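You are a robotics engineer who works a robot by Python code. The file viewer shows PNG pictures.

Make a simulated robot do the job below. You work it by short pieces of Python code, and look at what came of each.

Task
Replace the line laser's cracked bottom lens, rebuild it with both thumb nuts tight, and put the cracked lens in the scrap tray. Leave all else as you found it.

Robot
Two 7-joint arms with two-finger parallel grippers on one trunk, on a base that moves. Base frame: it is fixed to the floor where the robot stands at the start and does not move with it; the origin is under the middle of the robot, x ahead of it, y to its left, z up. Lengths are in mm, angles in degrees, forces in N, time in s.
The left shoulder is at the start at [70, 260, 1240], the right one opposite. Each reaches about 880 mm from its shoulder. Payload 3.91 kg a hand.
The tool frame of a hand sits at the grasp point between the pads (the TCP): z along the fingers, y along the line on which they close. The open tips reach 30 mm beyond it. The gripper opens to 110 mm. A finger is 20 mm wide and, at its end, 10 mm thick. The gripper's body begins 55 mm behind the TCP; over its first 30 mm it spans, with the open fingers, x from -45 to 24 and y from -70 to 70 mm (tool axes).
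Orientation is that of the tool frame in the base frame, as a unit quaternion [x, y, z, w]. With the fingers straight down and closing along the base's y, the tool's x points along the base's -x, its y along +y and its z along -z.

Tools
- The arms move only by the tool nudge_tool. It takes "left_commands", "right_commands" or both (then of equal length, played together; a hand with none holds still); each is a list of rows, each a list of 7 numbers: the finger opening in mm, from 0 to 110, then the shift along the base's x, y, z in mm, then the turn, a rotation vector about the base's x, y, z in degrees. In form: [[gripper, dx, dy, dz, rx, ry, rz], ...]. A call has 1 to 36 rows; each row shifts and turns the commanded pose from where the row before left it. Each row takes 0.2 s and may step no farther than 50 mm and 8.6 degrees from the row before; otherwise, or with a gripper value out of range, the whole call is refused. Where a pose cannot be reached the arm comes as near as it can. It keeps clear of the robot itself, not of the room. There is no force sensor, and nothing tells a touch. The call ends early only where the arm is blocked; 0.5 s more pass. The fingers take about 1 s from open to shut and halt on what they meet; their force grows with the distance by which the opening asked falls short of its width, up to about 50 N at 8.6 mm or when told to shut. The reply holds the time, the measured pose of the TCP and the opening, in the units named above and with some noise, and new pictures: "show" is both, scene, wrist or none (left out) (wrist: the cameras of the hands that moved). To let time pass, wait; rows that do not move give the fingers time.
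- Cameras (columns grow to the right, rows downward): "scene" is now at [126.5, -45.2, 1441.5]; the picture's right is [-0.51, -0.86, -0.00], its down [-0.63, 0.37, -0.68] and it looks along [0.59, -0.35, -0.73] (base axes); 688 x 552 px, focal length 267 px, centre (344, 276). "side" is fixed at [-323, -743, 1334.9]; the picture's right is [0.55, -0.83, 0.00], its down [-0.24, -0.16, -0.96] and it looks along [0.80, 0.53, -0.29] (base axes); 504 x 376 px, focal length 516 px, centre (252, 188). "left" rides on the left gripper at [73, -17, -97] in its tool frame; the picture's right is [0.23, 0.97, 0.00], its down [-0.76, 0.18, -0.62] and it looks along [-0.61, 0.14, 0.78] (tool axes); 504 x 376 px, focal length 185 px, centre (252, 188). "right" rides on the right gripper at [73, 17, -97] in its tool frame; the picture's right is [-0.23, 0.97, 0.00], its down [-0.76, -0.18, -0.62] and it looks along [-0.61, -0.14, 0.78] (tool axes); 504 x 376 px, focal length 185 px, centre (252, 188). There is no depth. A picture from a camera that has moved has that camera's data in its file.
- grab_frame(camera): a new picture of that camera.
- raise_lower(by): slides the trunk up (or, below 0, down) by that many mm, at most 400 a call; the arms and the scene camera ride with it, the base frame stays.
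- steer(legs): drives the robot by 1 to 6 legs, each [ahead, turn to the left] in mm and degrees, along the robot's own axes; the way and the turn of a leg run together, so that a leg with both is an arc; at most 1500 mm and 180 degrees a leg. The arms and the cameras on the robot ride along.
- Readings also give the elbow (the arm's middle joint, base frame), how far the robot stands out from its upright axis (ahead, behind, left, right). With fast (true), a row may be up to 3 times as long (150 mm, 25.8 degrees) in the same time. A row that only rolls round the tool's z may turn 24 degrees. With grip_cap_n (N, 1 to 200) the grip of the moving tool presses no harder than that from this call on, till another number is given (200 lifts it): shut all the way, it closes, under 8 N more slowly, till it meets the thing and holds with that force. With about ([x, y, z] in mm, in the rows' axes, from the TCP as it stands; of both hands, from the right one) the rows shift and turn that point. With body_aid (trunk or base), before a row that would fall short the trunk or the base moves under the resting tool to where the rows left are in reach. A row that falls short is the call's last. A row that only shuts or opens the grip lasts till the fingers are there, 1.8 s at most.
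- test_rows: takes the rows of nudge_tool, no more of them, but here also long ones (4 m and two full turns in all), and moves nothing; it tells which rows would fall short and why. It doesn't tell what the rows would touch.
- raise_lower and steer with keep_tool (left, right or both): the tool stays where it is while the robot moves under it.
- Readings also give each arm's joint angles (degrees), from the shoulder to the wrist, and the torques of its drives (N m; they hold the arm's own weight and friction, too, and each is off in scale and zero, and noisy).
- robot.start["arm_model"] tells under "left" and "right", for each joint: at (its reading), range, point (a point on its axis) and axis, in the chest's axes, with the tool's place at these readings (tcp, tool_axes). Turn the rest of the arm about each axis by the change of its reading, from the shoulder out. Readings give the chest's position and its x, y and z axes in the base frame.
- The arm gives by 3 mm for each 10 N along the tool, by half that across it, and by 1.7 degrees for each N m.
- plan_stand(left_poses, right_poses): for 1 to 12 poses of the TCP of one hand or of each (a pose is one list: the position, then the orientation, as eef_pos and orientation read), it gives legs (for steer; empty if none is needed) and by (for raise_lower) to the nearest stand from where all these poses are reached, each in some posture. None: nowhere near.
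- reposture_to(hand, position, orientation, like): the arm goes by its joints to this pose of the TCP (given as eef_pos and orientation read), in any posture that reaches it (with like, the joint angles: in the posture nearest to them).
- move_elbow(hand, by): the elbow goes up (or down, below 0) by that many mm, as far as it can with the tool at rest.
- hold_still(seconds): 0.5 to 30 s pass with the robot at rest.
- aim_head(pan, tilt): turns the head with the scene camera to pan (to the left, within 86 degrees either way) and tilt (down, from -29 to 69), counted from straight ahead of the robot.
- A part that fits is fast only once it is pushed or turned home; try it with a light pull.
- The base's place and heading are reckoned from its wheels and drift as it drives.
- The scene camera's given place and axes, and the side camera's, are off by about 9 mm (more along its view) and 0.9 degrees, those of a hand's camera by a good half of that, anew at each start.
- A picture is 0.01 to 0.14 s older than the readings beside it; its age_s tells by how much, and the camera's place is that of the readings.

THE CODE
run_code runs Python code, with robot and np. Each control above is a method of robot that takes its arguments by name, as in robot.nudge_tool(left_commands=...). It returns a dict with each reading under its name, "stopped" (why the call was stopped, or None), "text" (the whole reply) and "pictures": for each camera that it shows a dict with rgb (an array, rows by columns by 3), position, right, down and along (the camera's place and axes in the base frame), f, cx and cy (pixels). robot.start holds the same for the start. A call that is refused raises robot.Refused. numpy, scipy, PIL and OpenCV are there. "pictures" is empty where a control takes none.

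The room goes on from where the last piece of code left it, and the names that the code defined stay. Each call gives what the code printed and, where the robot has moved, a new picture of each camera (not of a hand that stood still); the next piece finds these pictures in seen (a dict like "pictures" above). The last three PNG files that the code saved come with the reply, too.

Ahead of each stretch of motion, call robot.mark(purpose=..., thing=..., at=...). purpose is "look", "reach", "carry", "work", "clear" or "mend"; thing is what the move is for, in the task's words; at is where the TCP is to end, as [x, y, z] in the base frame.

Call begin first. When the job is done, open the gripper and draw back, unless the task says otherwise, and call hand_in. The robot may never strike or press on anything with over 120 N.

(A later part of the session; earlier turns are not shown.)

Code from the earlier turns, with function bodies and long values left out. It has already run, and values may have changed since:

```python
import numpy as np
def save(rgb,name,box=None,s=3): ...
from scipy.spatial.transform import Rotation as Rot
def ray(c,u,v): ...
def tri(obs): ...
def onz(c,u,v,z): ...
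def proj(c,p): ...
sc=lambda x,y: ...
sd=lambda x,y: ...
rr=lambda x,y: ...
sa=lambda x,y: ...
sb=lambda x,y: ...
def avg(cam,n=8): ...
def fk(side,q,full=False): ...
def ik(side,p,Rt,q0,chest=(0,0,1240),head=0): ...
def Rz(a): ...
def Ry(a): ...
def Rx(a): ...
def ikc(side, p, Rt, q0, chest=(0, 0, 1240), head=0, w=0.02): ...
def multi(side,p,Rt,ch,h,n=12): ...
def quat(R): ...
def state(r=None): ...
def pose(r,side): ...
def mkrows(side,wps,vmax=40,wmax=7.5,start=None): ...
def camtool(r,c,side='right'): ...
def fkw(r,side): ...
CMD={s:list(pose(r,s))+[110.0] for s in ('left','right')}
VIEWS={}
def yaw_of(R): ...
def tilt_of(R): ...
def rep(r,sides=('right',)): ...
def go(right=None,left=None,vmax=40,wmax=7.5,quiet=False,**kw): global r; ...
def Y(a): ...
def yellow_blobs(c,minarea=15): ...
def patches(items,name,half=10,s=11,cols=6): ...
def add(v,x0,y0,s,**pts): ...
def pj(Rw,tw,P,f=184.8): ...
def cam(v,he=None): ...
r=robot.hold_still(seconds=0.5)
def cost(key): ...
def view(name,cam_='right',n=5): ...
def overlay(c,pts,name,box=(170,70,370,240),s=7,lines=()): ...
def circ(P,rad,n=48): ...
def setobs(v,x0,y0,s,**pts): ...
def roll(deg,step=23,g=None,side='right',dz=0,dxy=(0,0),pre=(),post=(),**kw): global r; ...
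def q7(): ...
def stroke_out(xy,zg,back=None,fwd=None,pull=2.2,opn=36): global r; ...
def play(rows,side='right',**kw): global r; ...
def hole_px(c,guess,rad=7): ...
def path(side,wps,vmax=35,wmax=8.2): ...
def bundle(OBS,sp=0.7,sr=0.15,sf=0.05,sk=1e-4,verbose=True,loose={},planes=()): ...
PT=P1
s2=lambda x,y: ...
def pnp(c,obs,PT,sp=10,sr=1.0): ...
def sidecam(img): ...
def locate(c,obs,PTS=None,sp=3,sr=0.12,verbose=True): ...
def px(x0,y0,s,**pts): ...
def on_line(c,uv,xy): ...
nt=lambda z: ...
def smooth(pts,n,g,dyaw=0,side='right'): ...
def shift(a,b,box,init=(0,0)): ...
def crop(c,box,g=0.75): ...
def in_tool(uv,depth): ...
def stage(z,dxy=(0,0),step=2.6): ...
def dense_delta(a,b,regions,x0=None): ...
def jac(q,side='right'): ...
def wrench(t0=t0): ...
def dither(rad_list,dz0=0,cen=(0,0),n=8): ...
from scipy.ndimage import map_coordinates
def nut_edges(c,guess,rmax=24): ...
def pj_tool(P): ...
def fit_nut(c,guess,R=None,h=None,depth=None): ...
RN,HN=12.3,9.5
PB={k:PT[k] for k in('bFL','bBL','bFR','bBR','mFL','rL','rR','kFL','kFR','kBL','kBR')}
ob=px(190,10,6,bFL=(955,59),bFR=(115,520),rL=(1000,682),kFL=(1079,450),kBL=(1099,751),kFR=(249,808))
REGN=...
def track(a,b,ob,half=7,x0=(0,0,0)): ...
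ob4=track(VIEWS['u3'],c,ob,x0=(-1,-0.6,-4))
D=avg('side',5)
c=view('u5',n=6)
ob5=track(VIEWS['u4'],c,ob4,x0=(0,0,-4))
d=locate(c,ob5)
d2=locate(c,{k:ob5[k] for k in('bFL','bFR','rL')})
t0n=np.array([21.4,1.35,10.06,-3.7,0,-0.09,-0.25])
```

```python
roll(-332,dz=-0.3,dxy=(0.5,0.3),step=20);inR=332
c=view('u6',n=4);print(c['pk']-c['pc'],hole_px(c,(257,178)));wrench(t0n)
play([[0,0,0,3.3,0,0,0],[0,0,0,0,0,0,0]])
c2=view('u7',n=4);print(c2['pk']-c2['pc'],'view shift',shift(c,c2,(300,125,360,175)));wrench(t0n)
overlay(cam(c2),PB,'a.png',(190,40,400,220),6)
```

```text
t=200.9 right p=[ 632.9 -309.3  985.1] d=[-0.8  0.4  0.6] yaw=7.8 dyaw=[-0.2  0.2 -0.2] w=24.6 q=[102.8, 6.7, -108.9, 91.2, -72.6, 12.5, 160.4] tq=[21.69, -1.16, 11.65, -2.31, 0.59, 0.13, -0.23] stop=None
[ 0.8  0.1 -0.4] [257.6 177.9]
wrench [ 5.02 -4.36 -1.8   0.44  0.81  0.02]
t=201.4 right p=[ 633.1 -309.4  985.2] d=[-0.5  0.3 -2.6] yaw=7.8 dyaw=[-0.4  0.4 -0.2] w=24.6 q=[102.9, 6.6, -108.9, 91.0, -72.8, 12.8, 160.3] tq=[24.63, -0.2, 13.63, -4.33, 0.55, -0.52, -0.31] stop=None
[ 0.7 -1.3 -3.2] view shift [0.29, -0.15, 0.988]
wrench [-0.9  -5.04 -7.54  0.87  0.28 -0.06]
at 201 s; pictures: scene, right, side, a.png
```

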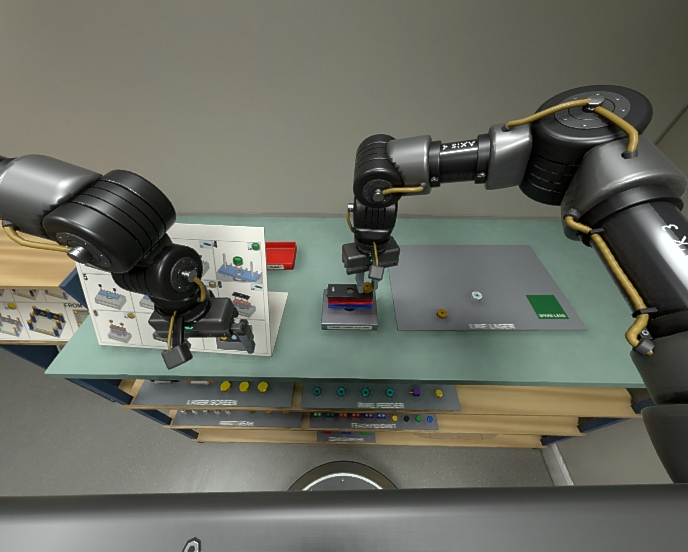

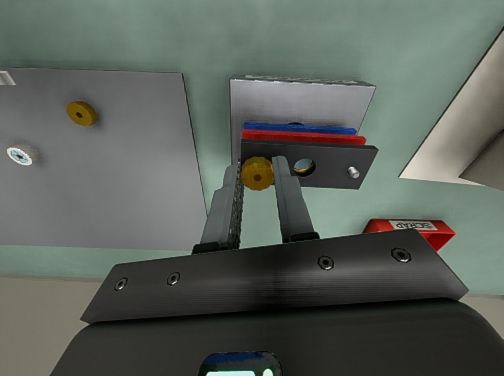

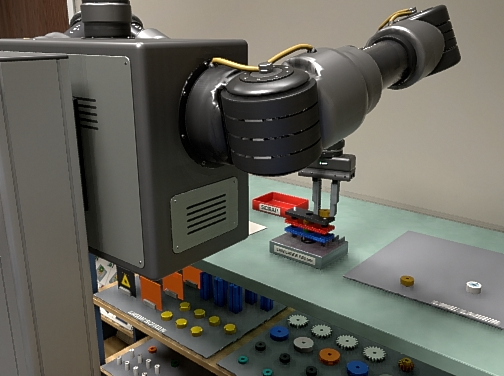

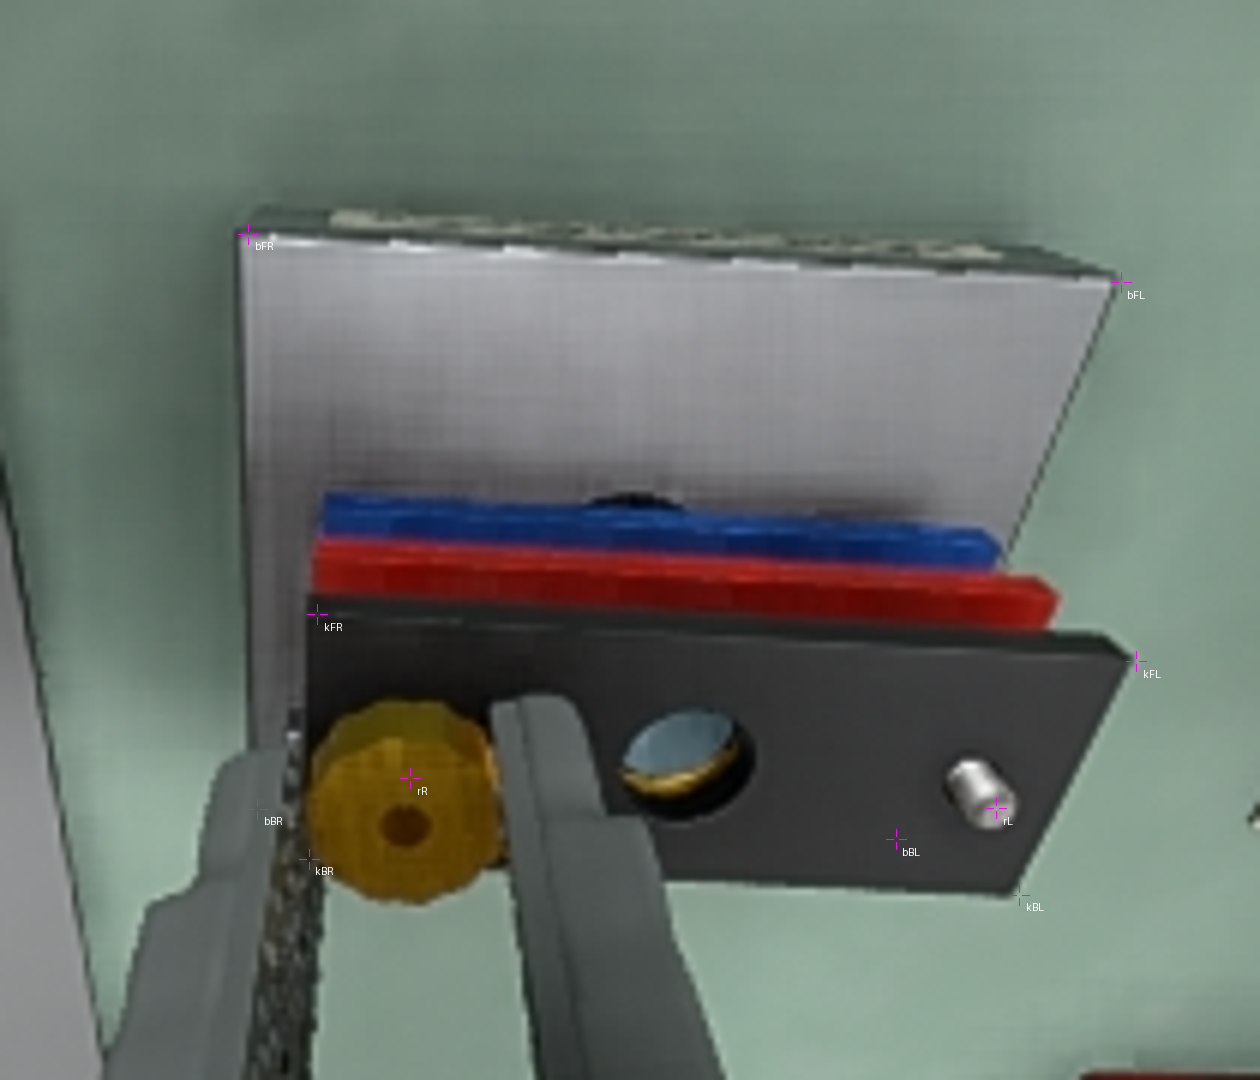

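```python
def stroke_in(xy,zg,back=328,fwd=328,dz=-0.9,opn=36,cap=12):
    p,R,g=CMD['right']
    d=np.array([xy[0],xy[1],zg])-p
    nb=int(np.ceil((back-8)/23.9));nf=int(np.ceil((fwd-8)/23.9))
    rows=[[opn,0,0,0,0,0,0],[opn,*d,0,0,8]]+[[opn,0,0,0,0,0,(back-8)/nb]]*nb+[[0,0,0,0,0,0,0],[0,0,0,dz,0,0,-8]]+[[0,0,0,0,0,0,-(fwd-8)/nf]]*nf
    return play(rows,grip_cap_n=cap)
XR=(633.8,-309.8)
for k,zg in enumerate((984.3,983.4)):
    stroke_in(XR,zg);inR+=328
    c=view(f'iR{k}',n=4);print(inR,c['pk']-c['pc'],hole_px(c,(257,178)))
    if abs(r['right_joint torques'][6]+0.27)>0.12: break
ob7=px(190,40,6,bFL=(1117,281),bFR=(237,231),rL=(993,810),kFL=(1133,659),kBL=(1012,897),kFR=(308,612))
obk=track(VIEWS['u7'],c,ob7,x0=(0,0,-2));d=locate(c,obk)
with np.printoptions(precision=2): fx=fit_nut(c,(257.5,175),RN,HN);print(fx,'nut top z',d['p'][2]-fx[0][2]+1.0)
overlay(cam(c),PB,'a.png',(190,40,400,220),6)
```

```text
t=209.8 right p=[ 633.2 -309.3  982.8] d=[-0.6  0.5 -0.6] yaw=7.8 dyaw=[-0.   0.2 -0.2] w=24.7 q=[102.4, 6.8, -109.2, 91.2, -72.1, 12.1, 160.5] tq=[21.42, -1.03, 11.02, -2.78, 0.47, -0.08, -0.35] stop=None
660 [ 0.   1.7 -0.7] [257.7 178.8]
t=218.3 right p=[ 633.6 -309.8  982.8] d=[-0.2  0.   0.3] yaw=7.5 dyaw=[-0.1  0.1 -0.5] w=24.7 q=[103.4, 6.5, -110.3, 91.4, -71.1, 12.9, 161.1] tq=[20.24, -0.52, 10.69, -2.88, 0.15, -0.2, -0.25] stop=None
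988 [1.2 1.  1.5] [257.4 177.4]
loc [ 635.02 -308.91  982.51] true-cmd [1.22 0.89 0.01] rot [0.01 0.04 0.22] yaw 7.68 rms 0.25
(array([ 0.54,  0.01, 21.61, 12.3 ,  9.5 ]), 72, np.float64(0.38087517935687326)) nut top z 961.8997280623615
at 218 s; pictures: scene, side, a.png
```

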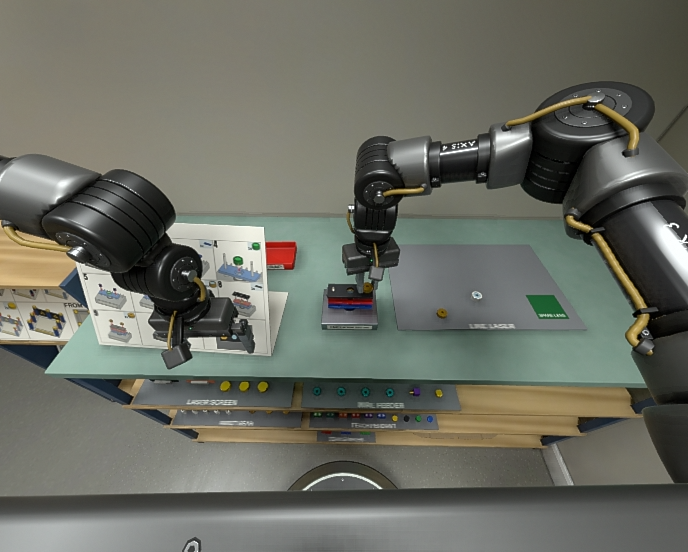

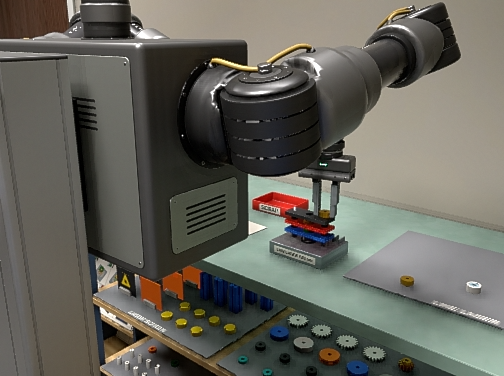

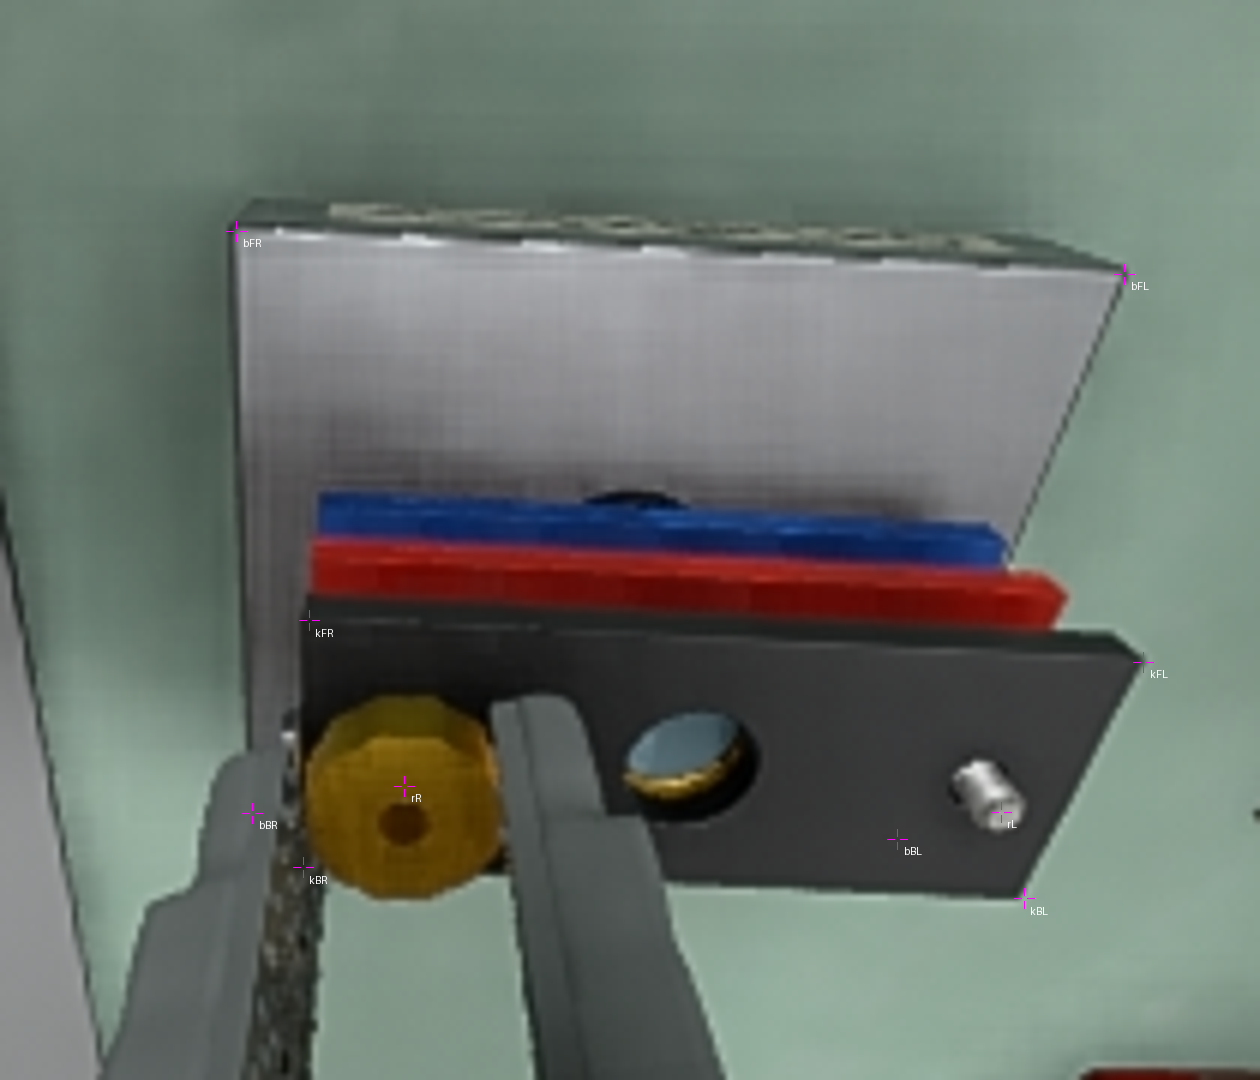

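```python
print('top z',on_line(cam(d),hole_px(c,(257,178)),PT['nR'][:2]))
stroke_in(XR,982.4);inR+=328
c=view('iR2',n=5);print(inR,c['pk']-c['pc'],hole_px(c,(257,178)))
obk=track(VIEWS['u7'],c,ob7,x0=(0,0,-3));d=locate(c,obk)
print('top z',on_line(cam(d),hole_px(c,(257,178)),PT['nR'][:2]))
overlay(cam(c),PB,'a.png',(190,40,400,220),6)
```

```text
top z [ 634.5 -308.9  961.7]
t=226.5 right p=[ 633.5 -308.6  982.1] d=[-0.3  1.2  0.6] yaw=7.9 dyaw=[-0.2 -0.2 -0.1] w=24.7 q=[101.7, 7.0, -107.9, 91.4, -73.4, 10.9, 160.3] tq=[20.42, 0.19, 10.84, -1.48, -0.09, 0.36, -0.23] stop=None
1316 [ 1.   0.2 -0.6] [257.5 178. ]
loc [ 634.67 -308.9   981.  ] true-cmd [ 0.87  0.9  -0.5 ] rot [0.01 0.06 0.2 ] yaw 8.11 rms 0.25
top z [ 634.5 -308.8  960.7]
at 227 s; pictures: scene, side, a.png
```

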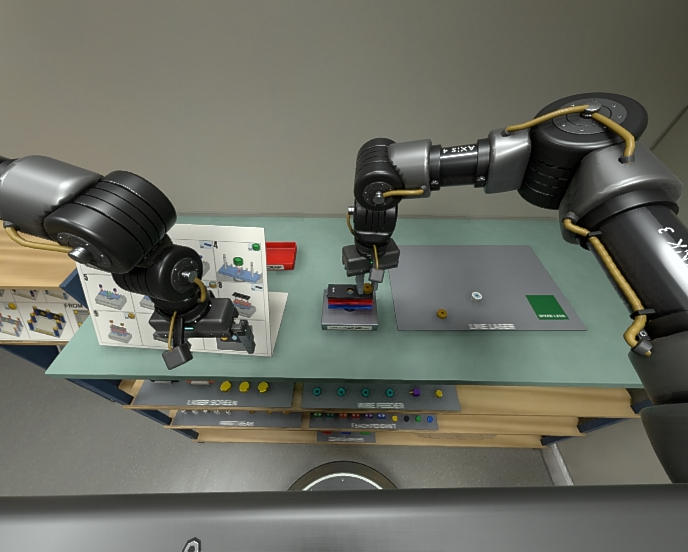

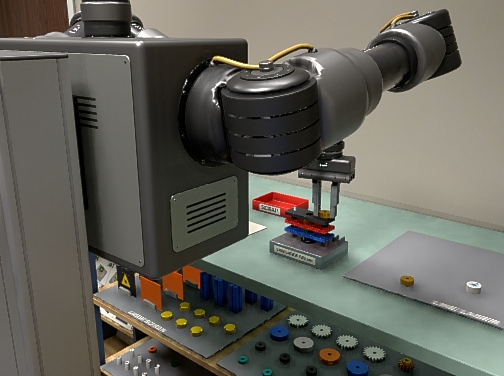

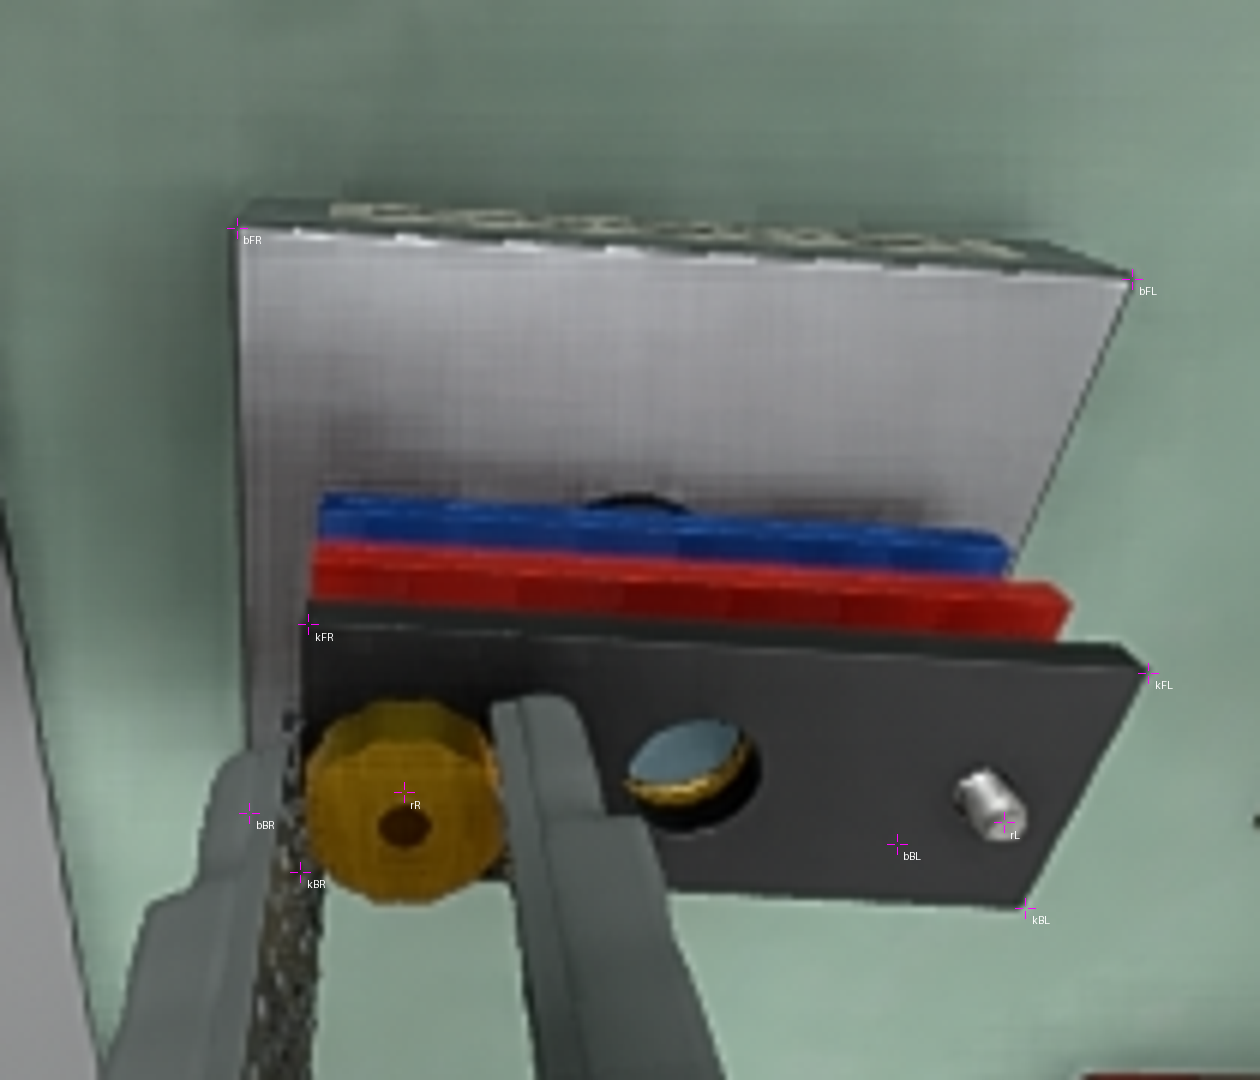

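```python
def nut_phase(c,uv=None):
    """phase (deg, mod 30) of the 12 facets on the nut's far rim, seen from the hand"""
    uv=hole_px(c,(257,178)) if uv is None else uv
    e=in_tool(uv,21);an=np.radians(np.arange(105,256,2.0));im=c['rgb'].astype(float);y=(im[...,0]+im[...,1])/2-im[...,2]
    rs=np.arange(10,14.5,0.05);out=[]
    for a in an:
        Q=pj_tool(np.c_[e[0]+rs*np.cos(a),e[1]+rs*np.sin(a),np.full(len(rs),21)])
        p=map_coordinates(y,[Q[:,1]-0.5,Q[:,0]-0.5],order=1);p=np.clip((p-p[-5:].mean())/(p[:5].mean()-p[-5:].mean()),0,1);out.append(10+p.sum()*0.05)
    out=np.array(out);A=np.c_[np.cos(12*an),np.sin(12*an),np.ones(len(an)),an-np.pi,(an-np.pi)**2]
    k=np.linalg.lstsq(A,out,rcond=None)[0];return round(float(np.degrees(np.arctan2(k[1],k[0]))/12),1),round(float(np.hypot(k[0],k[1])),2)
for v in ('v5','v6','v8','u6','u7','iR0','iR1','iR2'): print(v,nut_phase(VIEWS[v]),end=' ')
print()
stroke_in(XR,981.4,fwd=92,dz=-0.3);inR+=92
c=view('f0',n=4);print(inR,nut_phase(c),r['right_joint torques'][6])
for k in range(5):
    if abs(r['right_joint torques'][6]+0.27)>0.13: break
    roll(-47,step=23.9);inR+=47
    c=view('f1',n=4);print(inR,nut_phase(c),r['right_joint torques'][6])
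overlay(cam(c),PB,'a.png',(130,40,380,240),5)
```

```text
v5 (-4.1, 0.08) v6 (0.5, 0.17) v8 (-0.3, 0.12) u6 (2.6, 0.18) u7 (2.7, 0.17) iR0 (-0.1, 0.16) iR1 (-0.6, 0.12) iR2 (-1.6, 0.12) 
t=233.2 right p=[ 633.8 -308.5  981.6] d=[0.  1.3 0.5] yaw=-115.8 dyaw=[-0.   0.3  0.2] w=24.7 q=[107.6, 4.6, -118.7, 92.7, -62.1, 16.5, -72.6] tq=[23.33, 1.22, 10.57, -3.97, 0.08, -0.32, -0.33] stop=None
1408 (-4.1, 0.13) -0.33
t=234.5 right p=[ 633.7 -308.6  981.6] d=[-0.1  1.2  0.5] yaw=-163.1 dyaw=[-0.2  0.1 -0.1] w=25.0 q=[103.6, 6.3, -111.5, 91.8, -69.8, 12.9, -27.8] tq=[22.41, -0.3, 11.22, -2.08, 0.03, 0.3, -0.27] stop=None
1455 (5.5, 0.23) -0.27
t=236.2 right p=[ 632.4 -309.6  981.7] d=[-1.4  0.2  0.6] yaw=150.0 dyaw=[ 0.1  0.1 -0. ] w=25.3 q=[103.4, 6.6, -110.7, 91.8, -70.5, 12.9, 19.0] tq=[21.93, 0.58, 10.34, -4.11, 0.24, -0.69, -0.33] stop=None
1502 (13.8, 0.13) -0.33
t=237.1 right p=[ 634.6 -309.3  980.8] d=[ 0.8  0.5 -0.3] yaw=103.0 dyaw=[-0.2  0.1 -0. ] w=25.1 q=[104.5, 5.9, -112.5, 91.8, -68.9, 13.8, 66.4] tq=[21.76, 0.85, 11.01, -3.37, 0.21, -0.55, -0.12] stop=None
1549 (-3.3, 0.12) -0.12
at 237 s; pictures: scene, right, side, a.png
```

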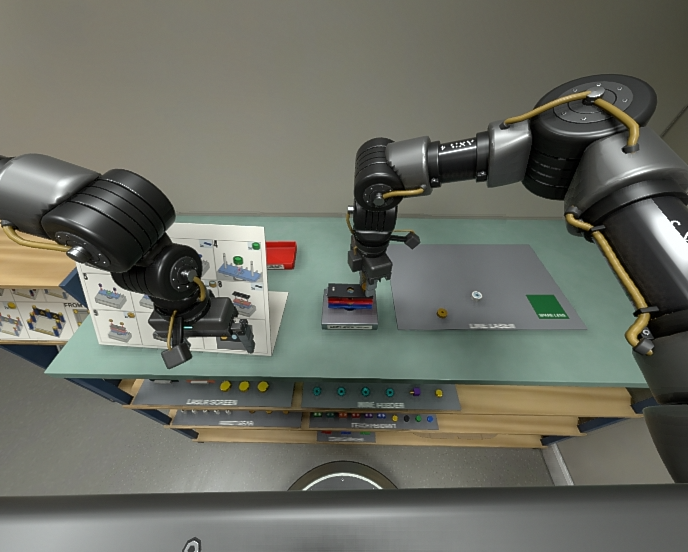

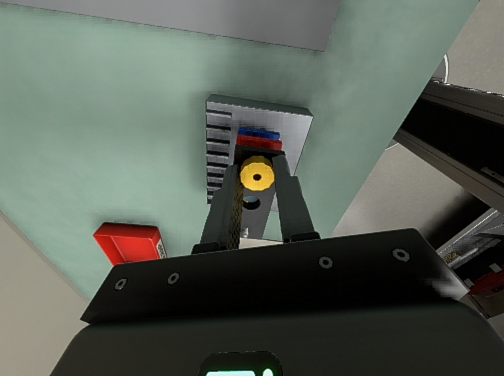

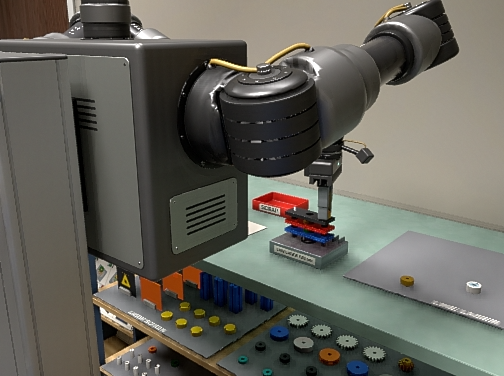

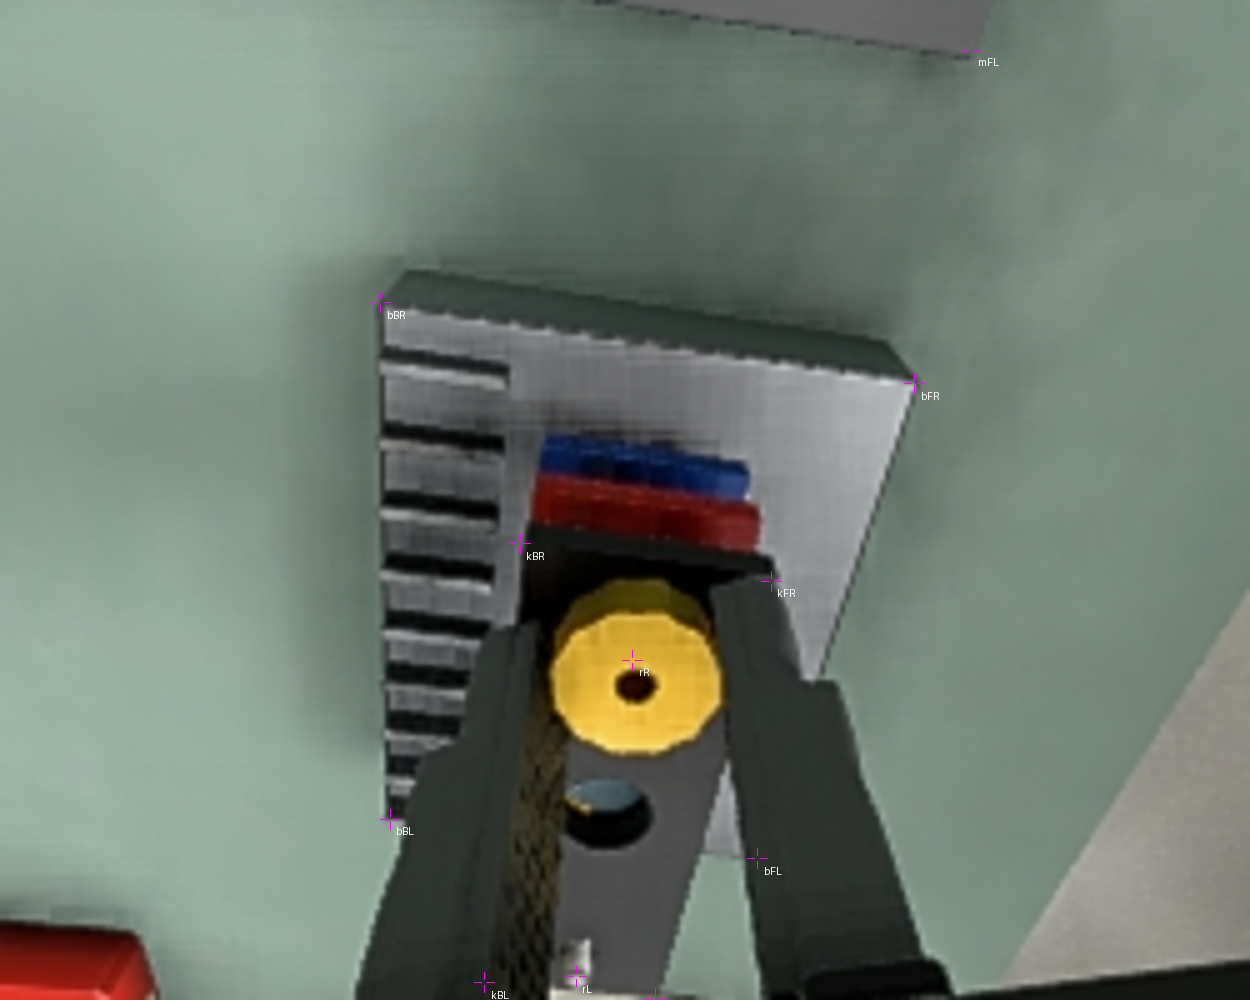

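```python
Dref=avg('side',6)
def base_shift(Dr=None):
    D=avg('side',4);Dr=Dr or Dref
    return shift(Dr,D,(267,238,292,258)),shift(Dr,D,(312,250,330,272)),shift(Dr,D,(335,234,351,256))
play([[0,0,0,0,0,0,0],[0,0,0,0,0,0,0],[0,0,0,0,0,0,0]],grip_cap_n=35)
c=view('g0',n=4);print(nut_phase(c))
for k in range(2):
    roll(-8)
    c=view('g1',n=4);print('phase',nut_phase(c),'tq7',r['right_joint torques'][6],'base',base_shift())
```

```text
t=237.8 right p=[ 634.6 -309.4  980.8] d=[ 0.8  0.4 -0.3] yaw=103.0 dyaw=[-0.2  0.1 -0. ] w=24.5 q=[104.4, 5.9, -112.5, 91.8, -68.9, 13.8, 66.4] tq=[21.68, 0.81, 10.57, -3.33, 0.07, 0.0, -0.38] stop=None
(-2.2, 0.13)
t=238.4 right p=[ 634.7 -309.3  980.8] d=[ 0.9  0.5 -0.3] yaw=95.9 dyaw=[-0.2  0.2  0.9] w=24.5 q=[103.8, 6.1, -111.3, 91.6, -70.1, 13.2, 73.2] tq=[20.87, 1.72, 10.7, -3.18, -0.11, -0.13, 0.04] stop=None
phase (-1.6, 0.12) tq7 0.04 base ([-0.01, -0.01, 0.999], [0.01, 0.01, 0.998], [0.01, -0.02, 0.999])
t=238.9 right p=[ 634.8 -309.   980.8] d=[ 1.   0.8 -0.3] yaw=87.9 dyaw=[-0.1  0.1  0.9] w=24.5 q=[103.1, 6.3, -110.1, 91.2, -71.4, 12.6, 80.8] tq=[21.49, 1.86, 10.92, -3.5, -0.1, -0.23, 0.03] stop=None
phase (-4.4, 0.13) tq7 0.03 base ([0.0, -0.01, 0.999], [0.03, 0.05, 0.995], [0.02, 0.01, 0.999])
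at 239 s; pictures: scene, right, side
```

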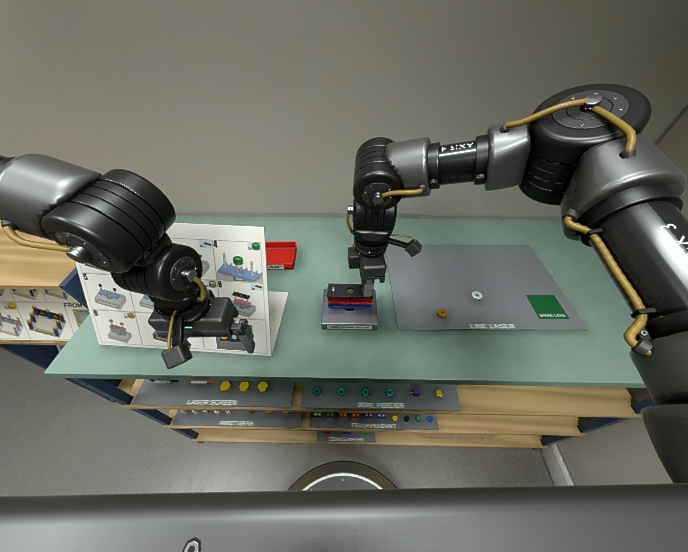

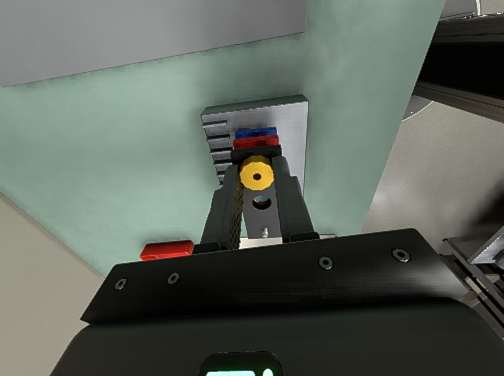

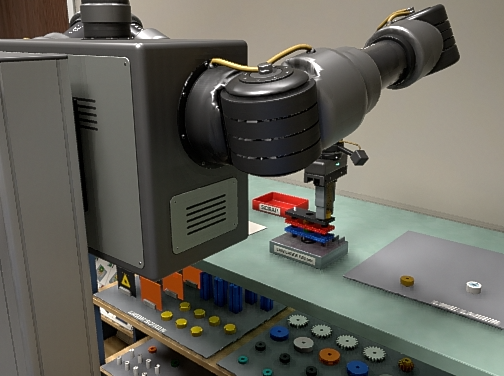

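```python
def tighten(n,step=8):
    for k in range(n):
        roll(-step)
        c=view('g1',n=4);b=base_shift();lag=np.degrees(Rot.from_matrix(c['R']@c['Rc'].T).as_rotvec())[2]
        print('   phase',nut_phase(c),'tq7',r['right_joint torques'][6],'lag',round(lag,1),'w',r['right_gripper_width'],'base',b)
        if max(abs(x[0]) for x in b if x)>0.3 or r['right_gripper_width']>24.85 or r['right_joint torques'][6]>0.45: print('stop');break
tighten(4)
```

```text
t=239.5 right p=[ 634.9 -308.9  980.7] d=[ 1.1  0.9 -0.4] yaw=79.3 dyaw=[-0.2  0.   0.3] w=24.8 q=[104.4, 6.0, -112.5, 91.9, -68.7, 13.5, 90.3] tq=[20.83, 1.19, 10.4, -1.96, -0.22, 0.1, -0.05] stop=None
   phase (-14.4, 0.13) tq7 -0.05 lag 0.3 w 24.8 base ([0.01, -0.01, 0.999], [0.06, 0.07, 0.992], [0.04, 0.01, 0.998])
t=240.1 right p=[ 634.9 -309.5  980.8] d=[ 1.1  0.3 -0.3] yaw=70.9 dyaw=[-0.1 -0.1 -0.1] w=24.8 q=[103.6, 6.4, -111.2, 91.9, -70.0, 12.7, 98.2] tq=[21.27, 0.45, 10.58, -2.1, -0.42, 0.37, -0.15] stop=None
   phase (8.0, 0.15) tq7 -0.15 lag -0.1 w 24.8 base ([0.0, -0.0, 0.999], [0.02, 0.06, 0.991], [0.04, 0.01, 0.998])
t=240.8 right p=[ 635.  -309.5  980.9] d=[ 1.2  0.3 -0.2] yaw=63.3 dyaw=[-0.1 -0.2  0.3] w=24.4 q=[102.9, 6.5, -110.0, 91.7, -71.3, 12.0, 105.5] tq=[21.64, 0.91, 11.46, -1.67, -0.09, 0.24, -0.07] stop=None
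   phase (1.1, 0.13) tq7 -0.07 lag 0.3 w 24.4 base ([-0.0, -0.01, 0.999], [-0.02, 0.05, 0.987], [-0.01, 0.02, 0.998])
t=241.4 right p=[ 634.9 -309.7  981. ] d=[ 1.1  0.1 -0.1] yaw=55.3 dyaw=[-0.3 -0.3  0.3] w=24.8 q=[104.3, 5.9, -113.0, 91.9, -68.3, 13.3, 114.2] tq=[21.22, 0.21, 10.49, -2.79, -0.13, 0.09, 0.07] stop=None
   phase (-5.8, 0.11) tq7 0.07 lag 0.3 w 24.8 base ([-0.01, 0.0, 0.999], [0.05, 0.11, 0.986], [0.02, 0.01, 0.998])
at 241 s; pictures: scene, right, side
```

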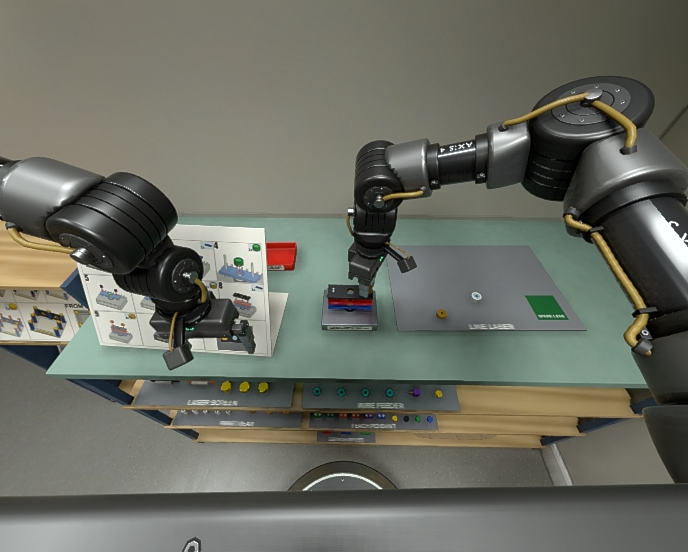

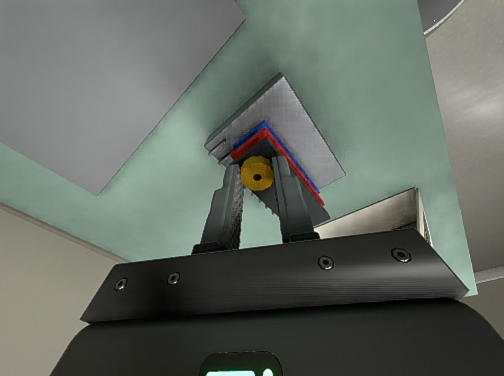

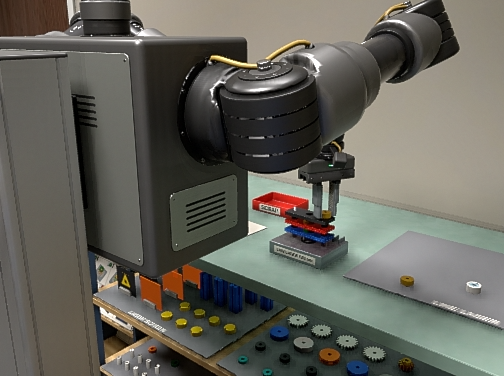

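```python
play([[0,0,0,0,0,0,0]],grip_cap_n=50)
c=view('g2',n=5);print(nut_phase(c),'theta',(yaw_of(c['R'])-nut_phase(c)[0])%30)
for k in range(2):
    roll(-15,step=7.5)
    c=view('g3',n=5);b=base_shift();print('   phase',nut_phase(c),'theta',round((yaw_of(c['R'])-nut_phase(c)[0])%30,1),'tq7',r['right_joint torques'][6],'base',b)
    if max(abs(x[0]) for x in b if x)>0.3: break
```

```text
t=241.9 right p=[ 635.  -309.7  981. ] d=[ 1.2  0.1 -0.1] yaw=55.2 dyaw=[-0.2 -0.1  0.2] w=24.1 q=[104.3, 5.9, -112.9, 91.9, -68.4, 13.3, 114.4] tq=[20.91, 2.0, 10.83, -2.96, 0.14, -0.02, -0.09] stop=None
(-5.4, 0.08) theta 0.5805508030296949
t=242.7 right p=[ 633.3 -309.   980.3] d=[-0.5  0.8 -0.8] yaw=40.5 dyaw=[-0.3 -0.1  0.5] w=24.6 q=[102.9, 6.3, -110.5, 91.4, -70.9, 12.2, 128.3] tq=[20.85, -0.11, 10.78, -1.89, -0.08, 0.1, 0.06] stop=None
   phase (-15.0, 0.12) theta 25.5 tq7 0.06 base ([-0.02, -0.01, 0.999], [0.05, 0.1, 0.989], [-0.01, 0.01, 0.998])
t=243.6 right p=[ 633.  -309.4  980.1] d=[-0.8  0.4 -1. ] yaw=25.4 dyaw=[-0.1  0.1  0.4] w=24.4 q=[104.3, 6.1, -112.4, 91.8, -68.9, 13.5, 143.8] tq=[20.95, 1.64, 10.76, -2.81, -0.02, -0.25, 0.09] stop=None
   phase (2.7, 0.13) theta 22.7 tq7 0.09 base ([0.0, -0.01, 0.999], [0.05, 0.08, 0.986], [0.03, -0.01, 0.998])
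at 244 s; pictures: scene, right, side
```

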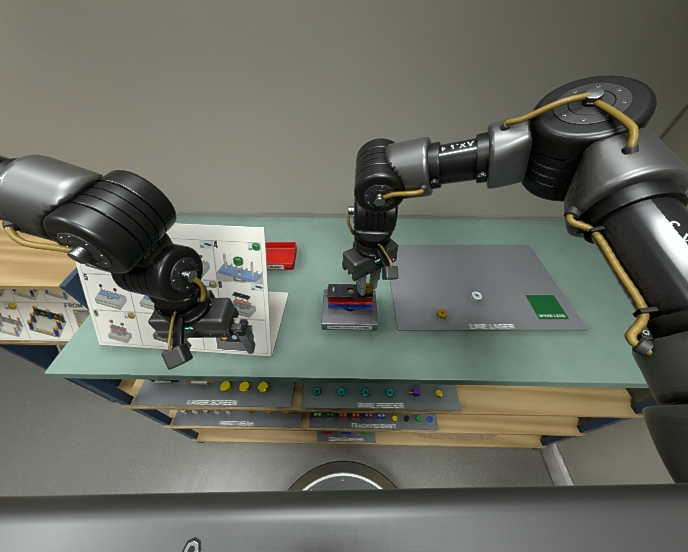

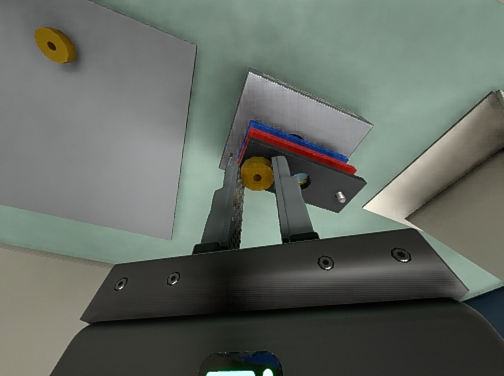

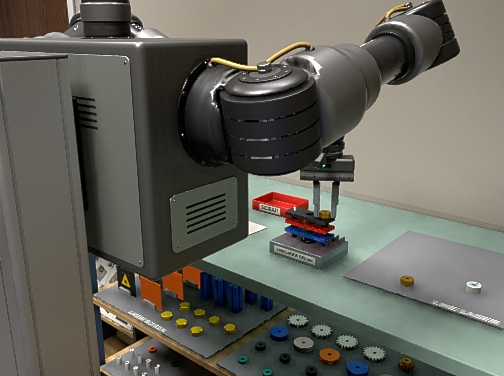

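```python
print(CMD['right'][0], yaw_of(CMD['right'][1]), CMD['right'][2])
print(r['text'])
print(list(VIEWS.keys()))
print(PT)
```

```text
[ 633.8 -309.8  981.1] 24.999924830989496 0.0
t: 243.6
left_eef_pos: [500.7, -3.7, 1010.3]
left_orientation: [0.052, 0.999, 0.0, 0.0]
left_gripper_width: 110.0
left_joint angles: [114.4, 33.7, -114.9, 142.6, -67.6, 4.0, -164.6]
left_joint torques: [15.19, -1.89, 5.88, -0.94, 0.01, -0.08, 0.23]
left_elbow: [538.1, 214.5, 1362.9]
right_eef_pos: [633.0, -309.4, 980.1]
right_orientation: [-0.22, 0.975, -0.001, -0.001]
right_gripper_width: 24.4
right_joint angles: [104.3, 6.1, -112.4, 91.8, -68.9, 13.5, 143.8]
right_joint torques: [20.95, 1.64, 10.76, -2.81, -0.02, -0.25, 0.09]
right_elbow: [527.0, -511.3, 1323.5]
right joints allow a turn about the tool's z of: [30.0, -330.0]
trunk travel left (down, up): [-750.0, 190.0]
robot x, y, heading: [114.6, -193.9, -6.1]
stands out: [575.0, 284.0, 522.0, 339.0]
chest position: [118.2, -191.7, 1238.6]
chest axes: [[0.9944, -0.106, -0.0003], [0.106, 0.9944, 0.0], [0.0003, 0.0, 1.0]]
head pan, tilt: [0.0, 48.0]
['v0', 'v1', 'v2', 'v3', 'v3b', 'v4', 'v5', 'v6', 'v7', 'v8', 'v9', 'v10', 'oR0', 'oR1', 'oRup', 'nRmat', 'nRmat2', 'nRleft', 'w1', 'w2', 'w3', 'oL0', 'oL1', 'oL2', 'oL3', 'oLup', 'nLmat', 'nLleft', 's1', 's2', 's3', 's4', 's5', 's6', 's7', 's8', 's9', 'l1', 'l2', 'l3', 'l4', 'l5', 'l6', 'p1', 'p2', 'p3', 'p4', 'p5', 'p6', 'p7', 't1', 't2', 't3', 't4', 't5', 't6', 'tmp', 'jam', 'j1', 'j2', 'j3', 't8', 't9', 'u1', 'u2', 'u3', 'u4', 'u5', 'u6', 'u7', 'iR0', 'iR1', 'iR2', 'f0', 'f1', 'g0', 'g1', 'g2', 'g3']
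{'bBL': array([ 701.2, -210.9,  882.7]), 'bBR': array([ 682.8, -345.2,  882.9]), 'bFL': array([ 596.9, -196.7,  882.8]), 'bFR': array([ 578.3, -330.1,  882.6]), 'foot': array([ 725.3, -112. ,  852.4]), 'kBL': array([ 666. , -221. ,  945.8]), 'kBR': array([ 651.5, -325.7,  945.7]), 'kFL': array([ 628.4, -216. ,  945.8]), 'kFR': array([ 613.4, -319.6,  945.8]), 'mBL': array([ 887.3, -421.5,  854.3]), 'mFL': array([ 571.1, -382.9,  854.3]), 'nL': array([ 645.3, -231.8,  959.6]), 'nR': array([ 634.5, -309.4,  959.7]), 'rR': array([ 634.5, -309.4,  952.4]), 'rL': array([ 645.3, -231.8,  952.4]), 'uFR': array([ 613.4, -319.6,  899.3]), 'eFR': array([ 613.4, -319.6,  926.4]), 'uFL': array([ 628.4, -216. ,  899.3]), 'eFL': array([ 628.4, -216. ,  926.4]), 'uBR': array([ 651.5, -325.7,  899.3]), 'eBR': array([ 651.5, -325.7,  926.4]), 'uBL': array([ 666. , -221. ,  899.3]), 'eBL': array([ 666. , -221. ,  926.4]), 'tFL': array([ 628.4, -216. ,  906.6]), 'sL': array([ 645.3, -231.8,  899.3]), 'sR': array([ 634.5, -309.4,  899.3]), 'lens': array([ 639.9, -270.6,  896.4])}
at 244 s; pictures: none, as the robot has not moved
```

```python
S=avg('scene',4);save(S['rgb'],'scene.png',s=2)
D=avg('side',4);save(D['rgb'],'side.png',s=2.5)
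save(VIEWS['nLleft']['rgb'],'nLleft.png',s=2)
print(VIEWS['nLleft']['pc'],yaw_of(VIEWS['nLleft']['R']),VIEWS['nLmat']['pc'],yaw_of(VIEWS['nLmat']['R']))
for k in ['u1','u2','u3','u4','u5','u6','u7','iR0','iR1','iR2','oL0','oL1','oL2','oL3','oLup']: print(k,VIEWS[k]['pc'],round(yaw_of(VIEWS[k]['R']),1))
```

```text
[ 599.  -506.   904.7] -98.11347572258977 [ 599. -506.  894.] -98.11341894636743
u1 [ 605.5 -447.   915. ] -60.1
u2 [ 603.4 -448.3  892.3] -60.0
u3 [ 634.  -309.5  995. ] -19.8
u4 [ 633.  -310.1  990.8] -19.9
u5 [ 633.1 -310.   984.8] -19.8
u6 [ 633.6 -309.7  984.5] 7.8
u7 [ 633.6 -309.7  987.8] 7.8
iR0 [ 633.8 -309.8  983.4] 7.8
iR1 [ 633.8 -309.8  982.5] 7.5
iR2 [ 633.8 -309.8  981.5] 7.9
oL0 [ 645.4 -231.4  983. ] -25.8
oL1 [ 645.4 -231.4  984. ] -25.8
oL2 [ 645.4 -231.4  986.7] -25.8
oL3 [ 645.4 -231.4  987.6] -25.9
oLup [ 645.4 -231.4  992. ] -26.1
at 244 s; pictures: scene.png, side.png, nLleft.png
```

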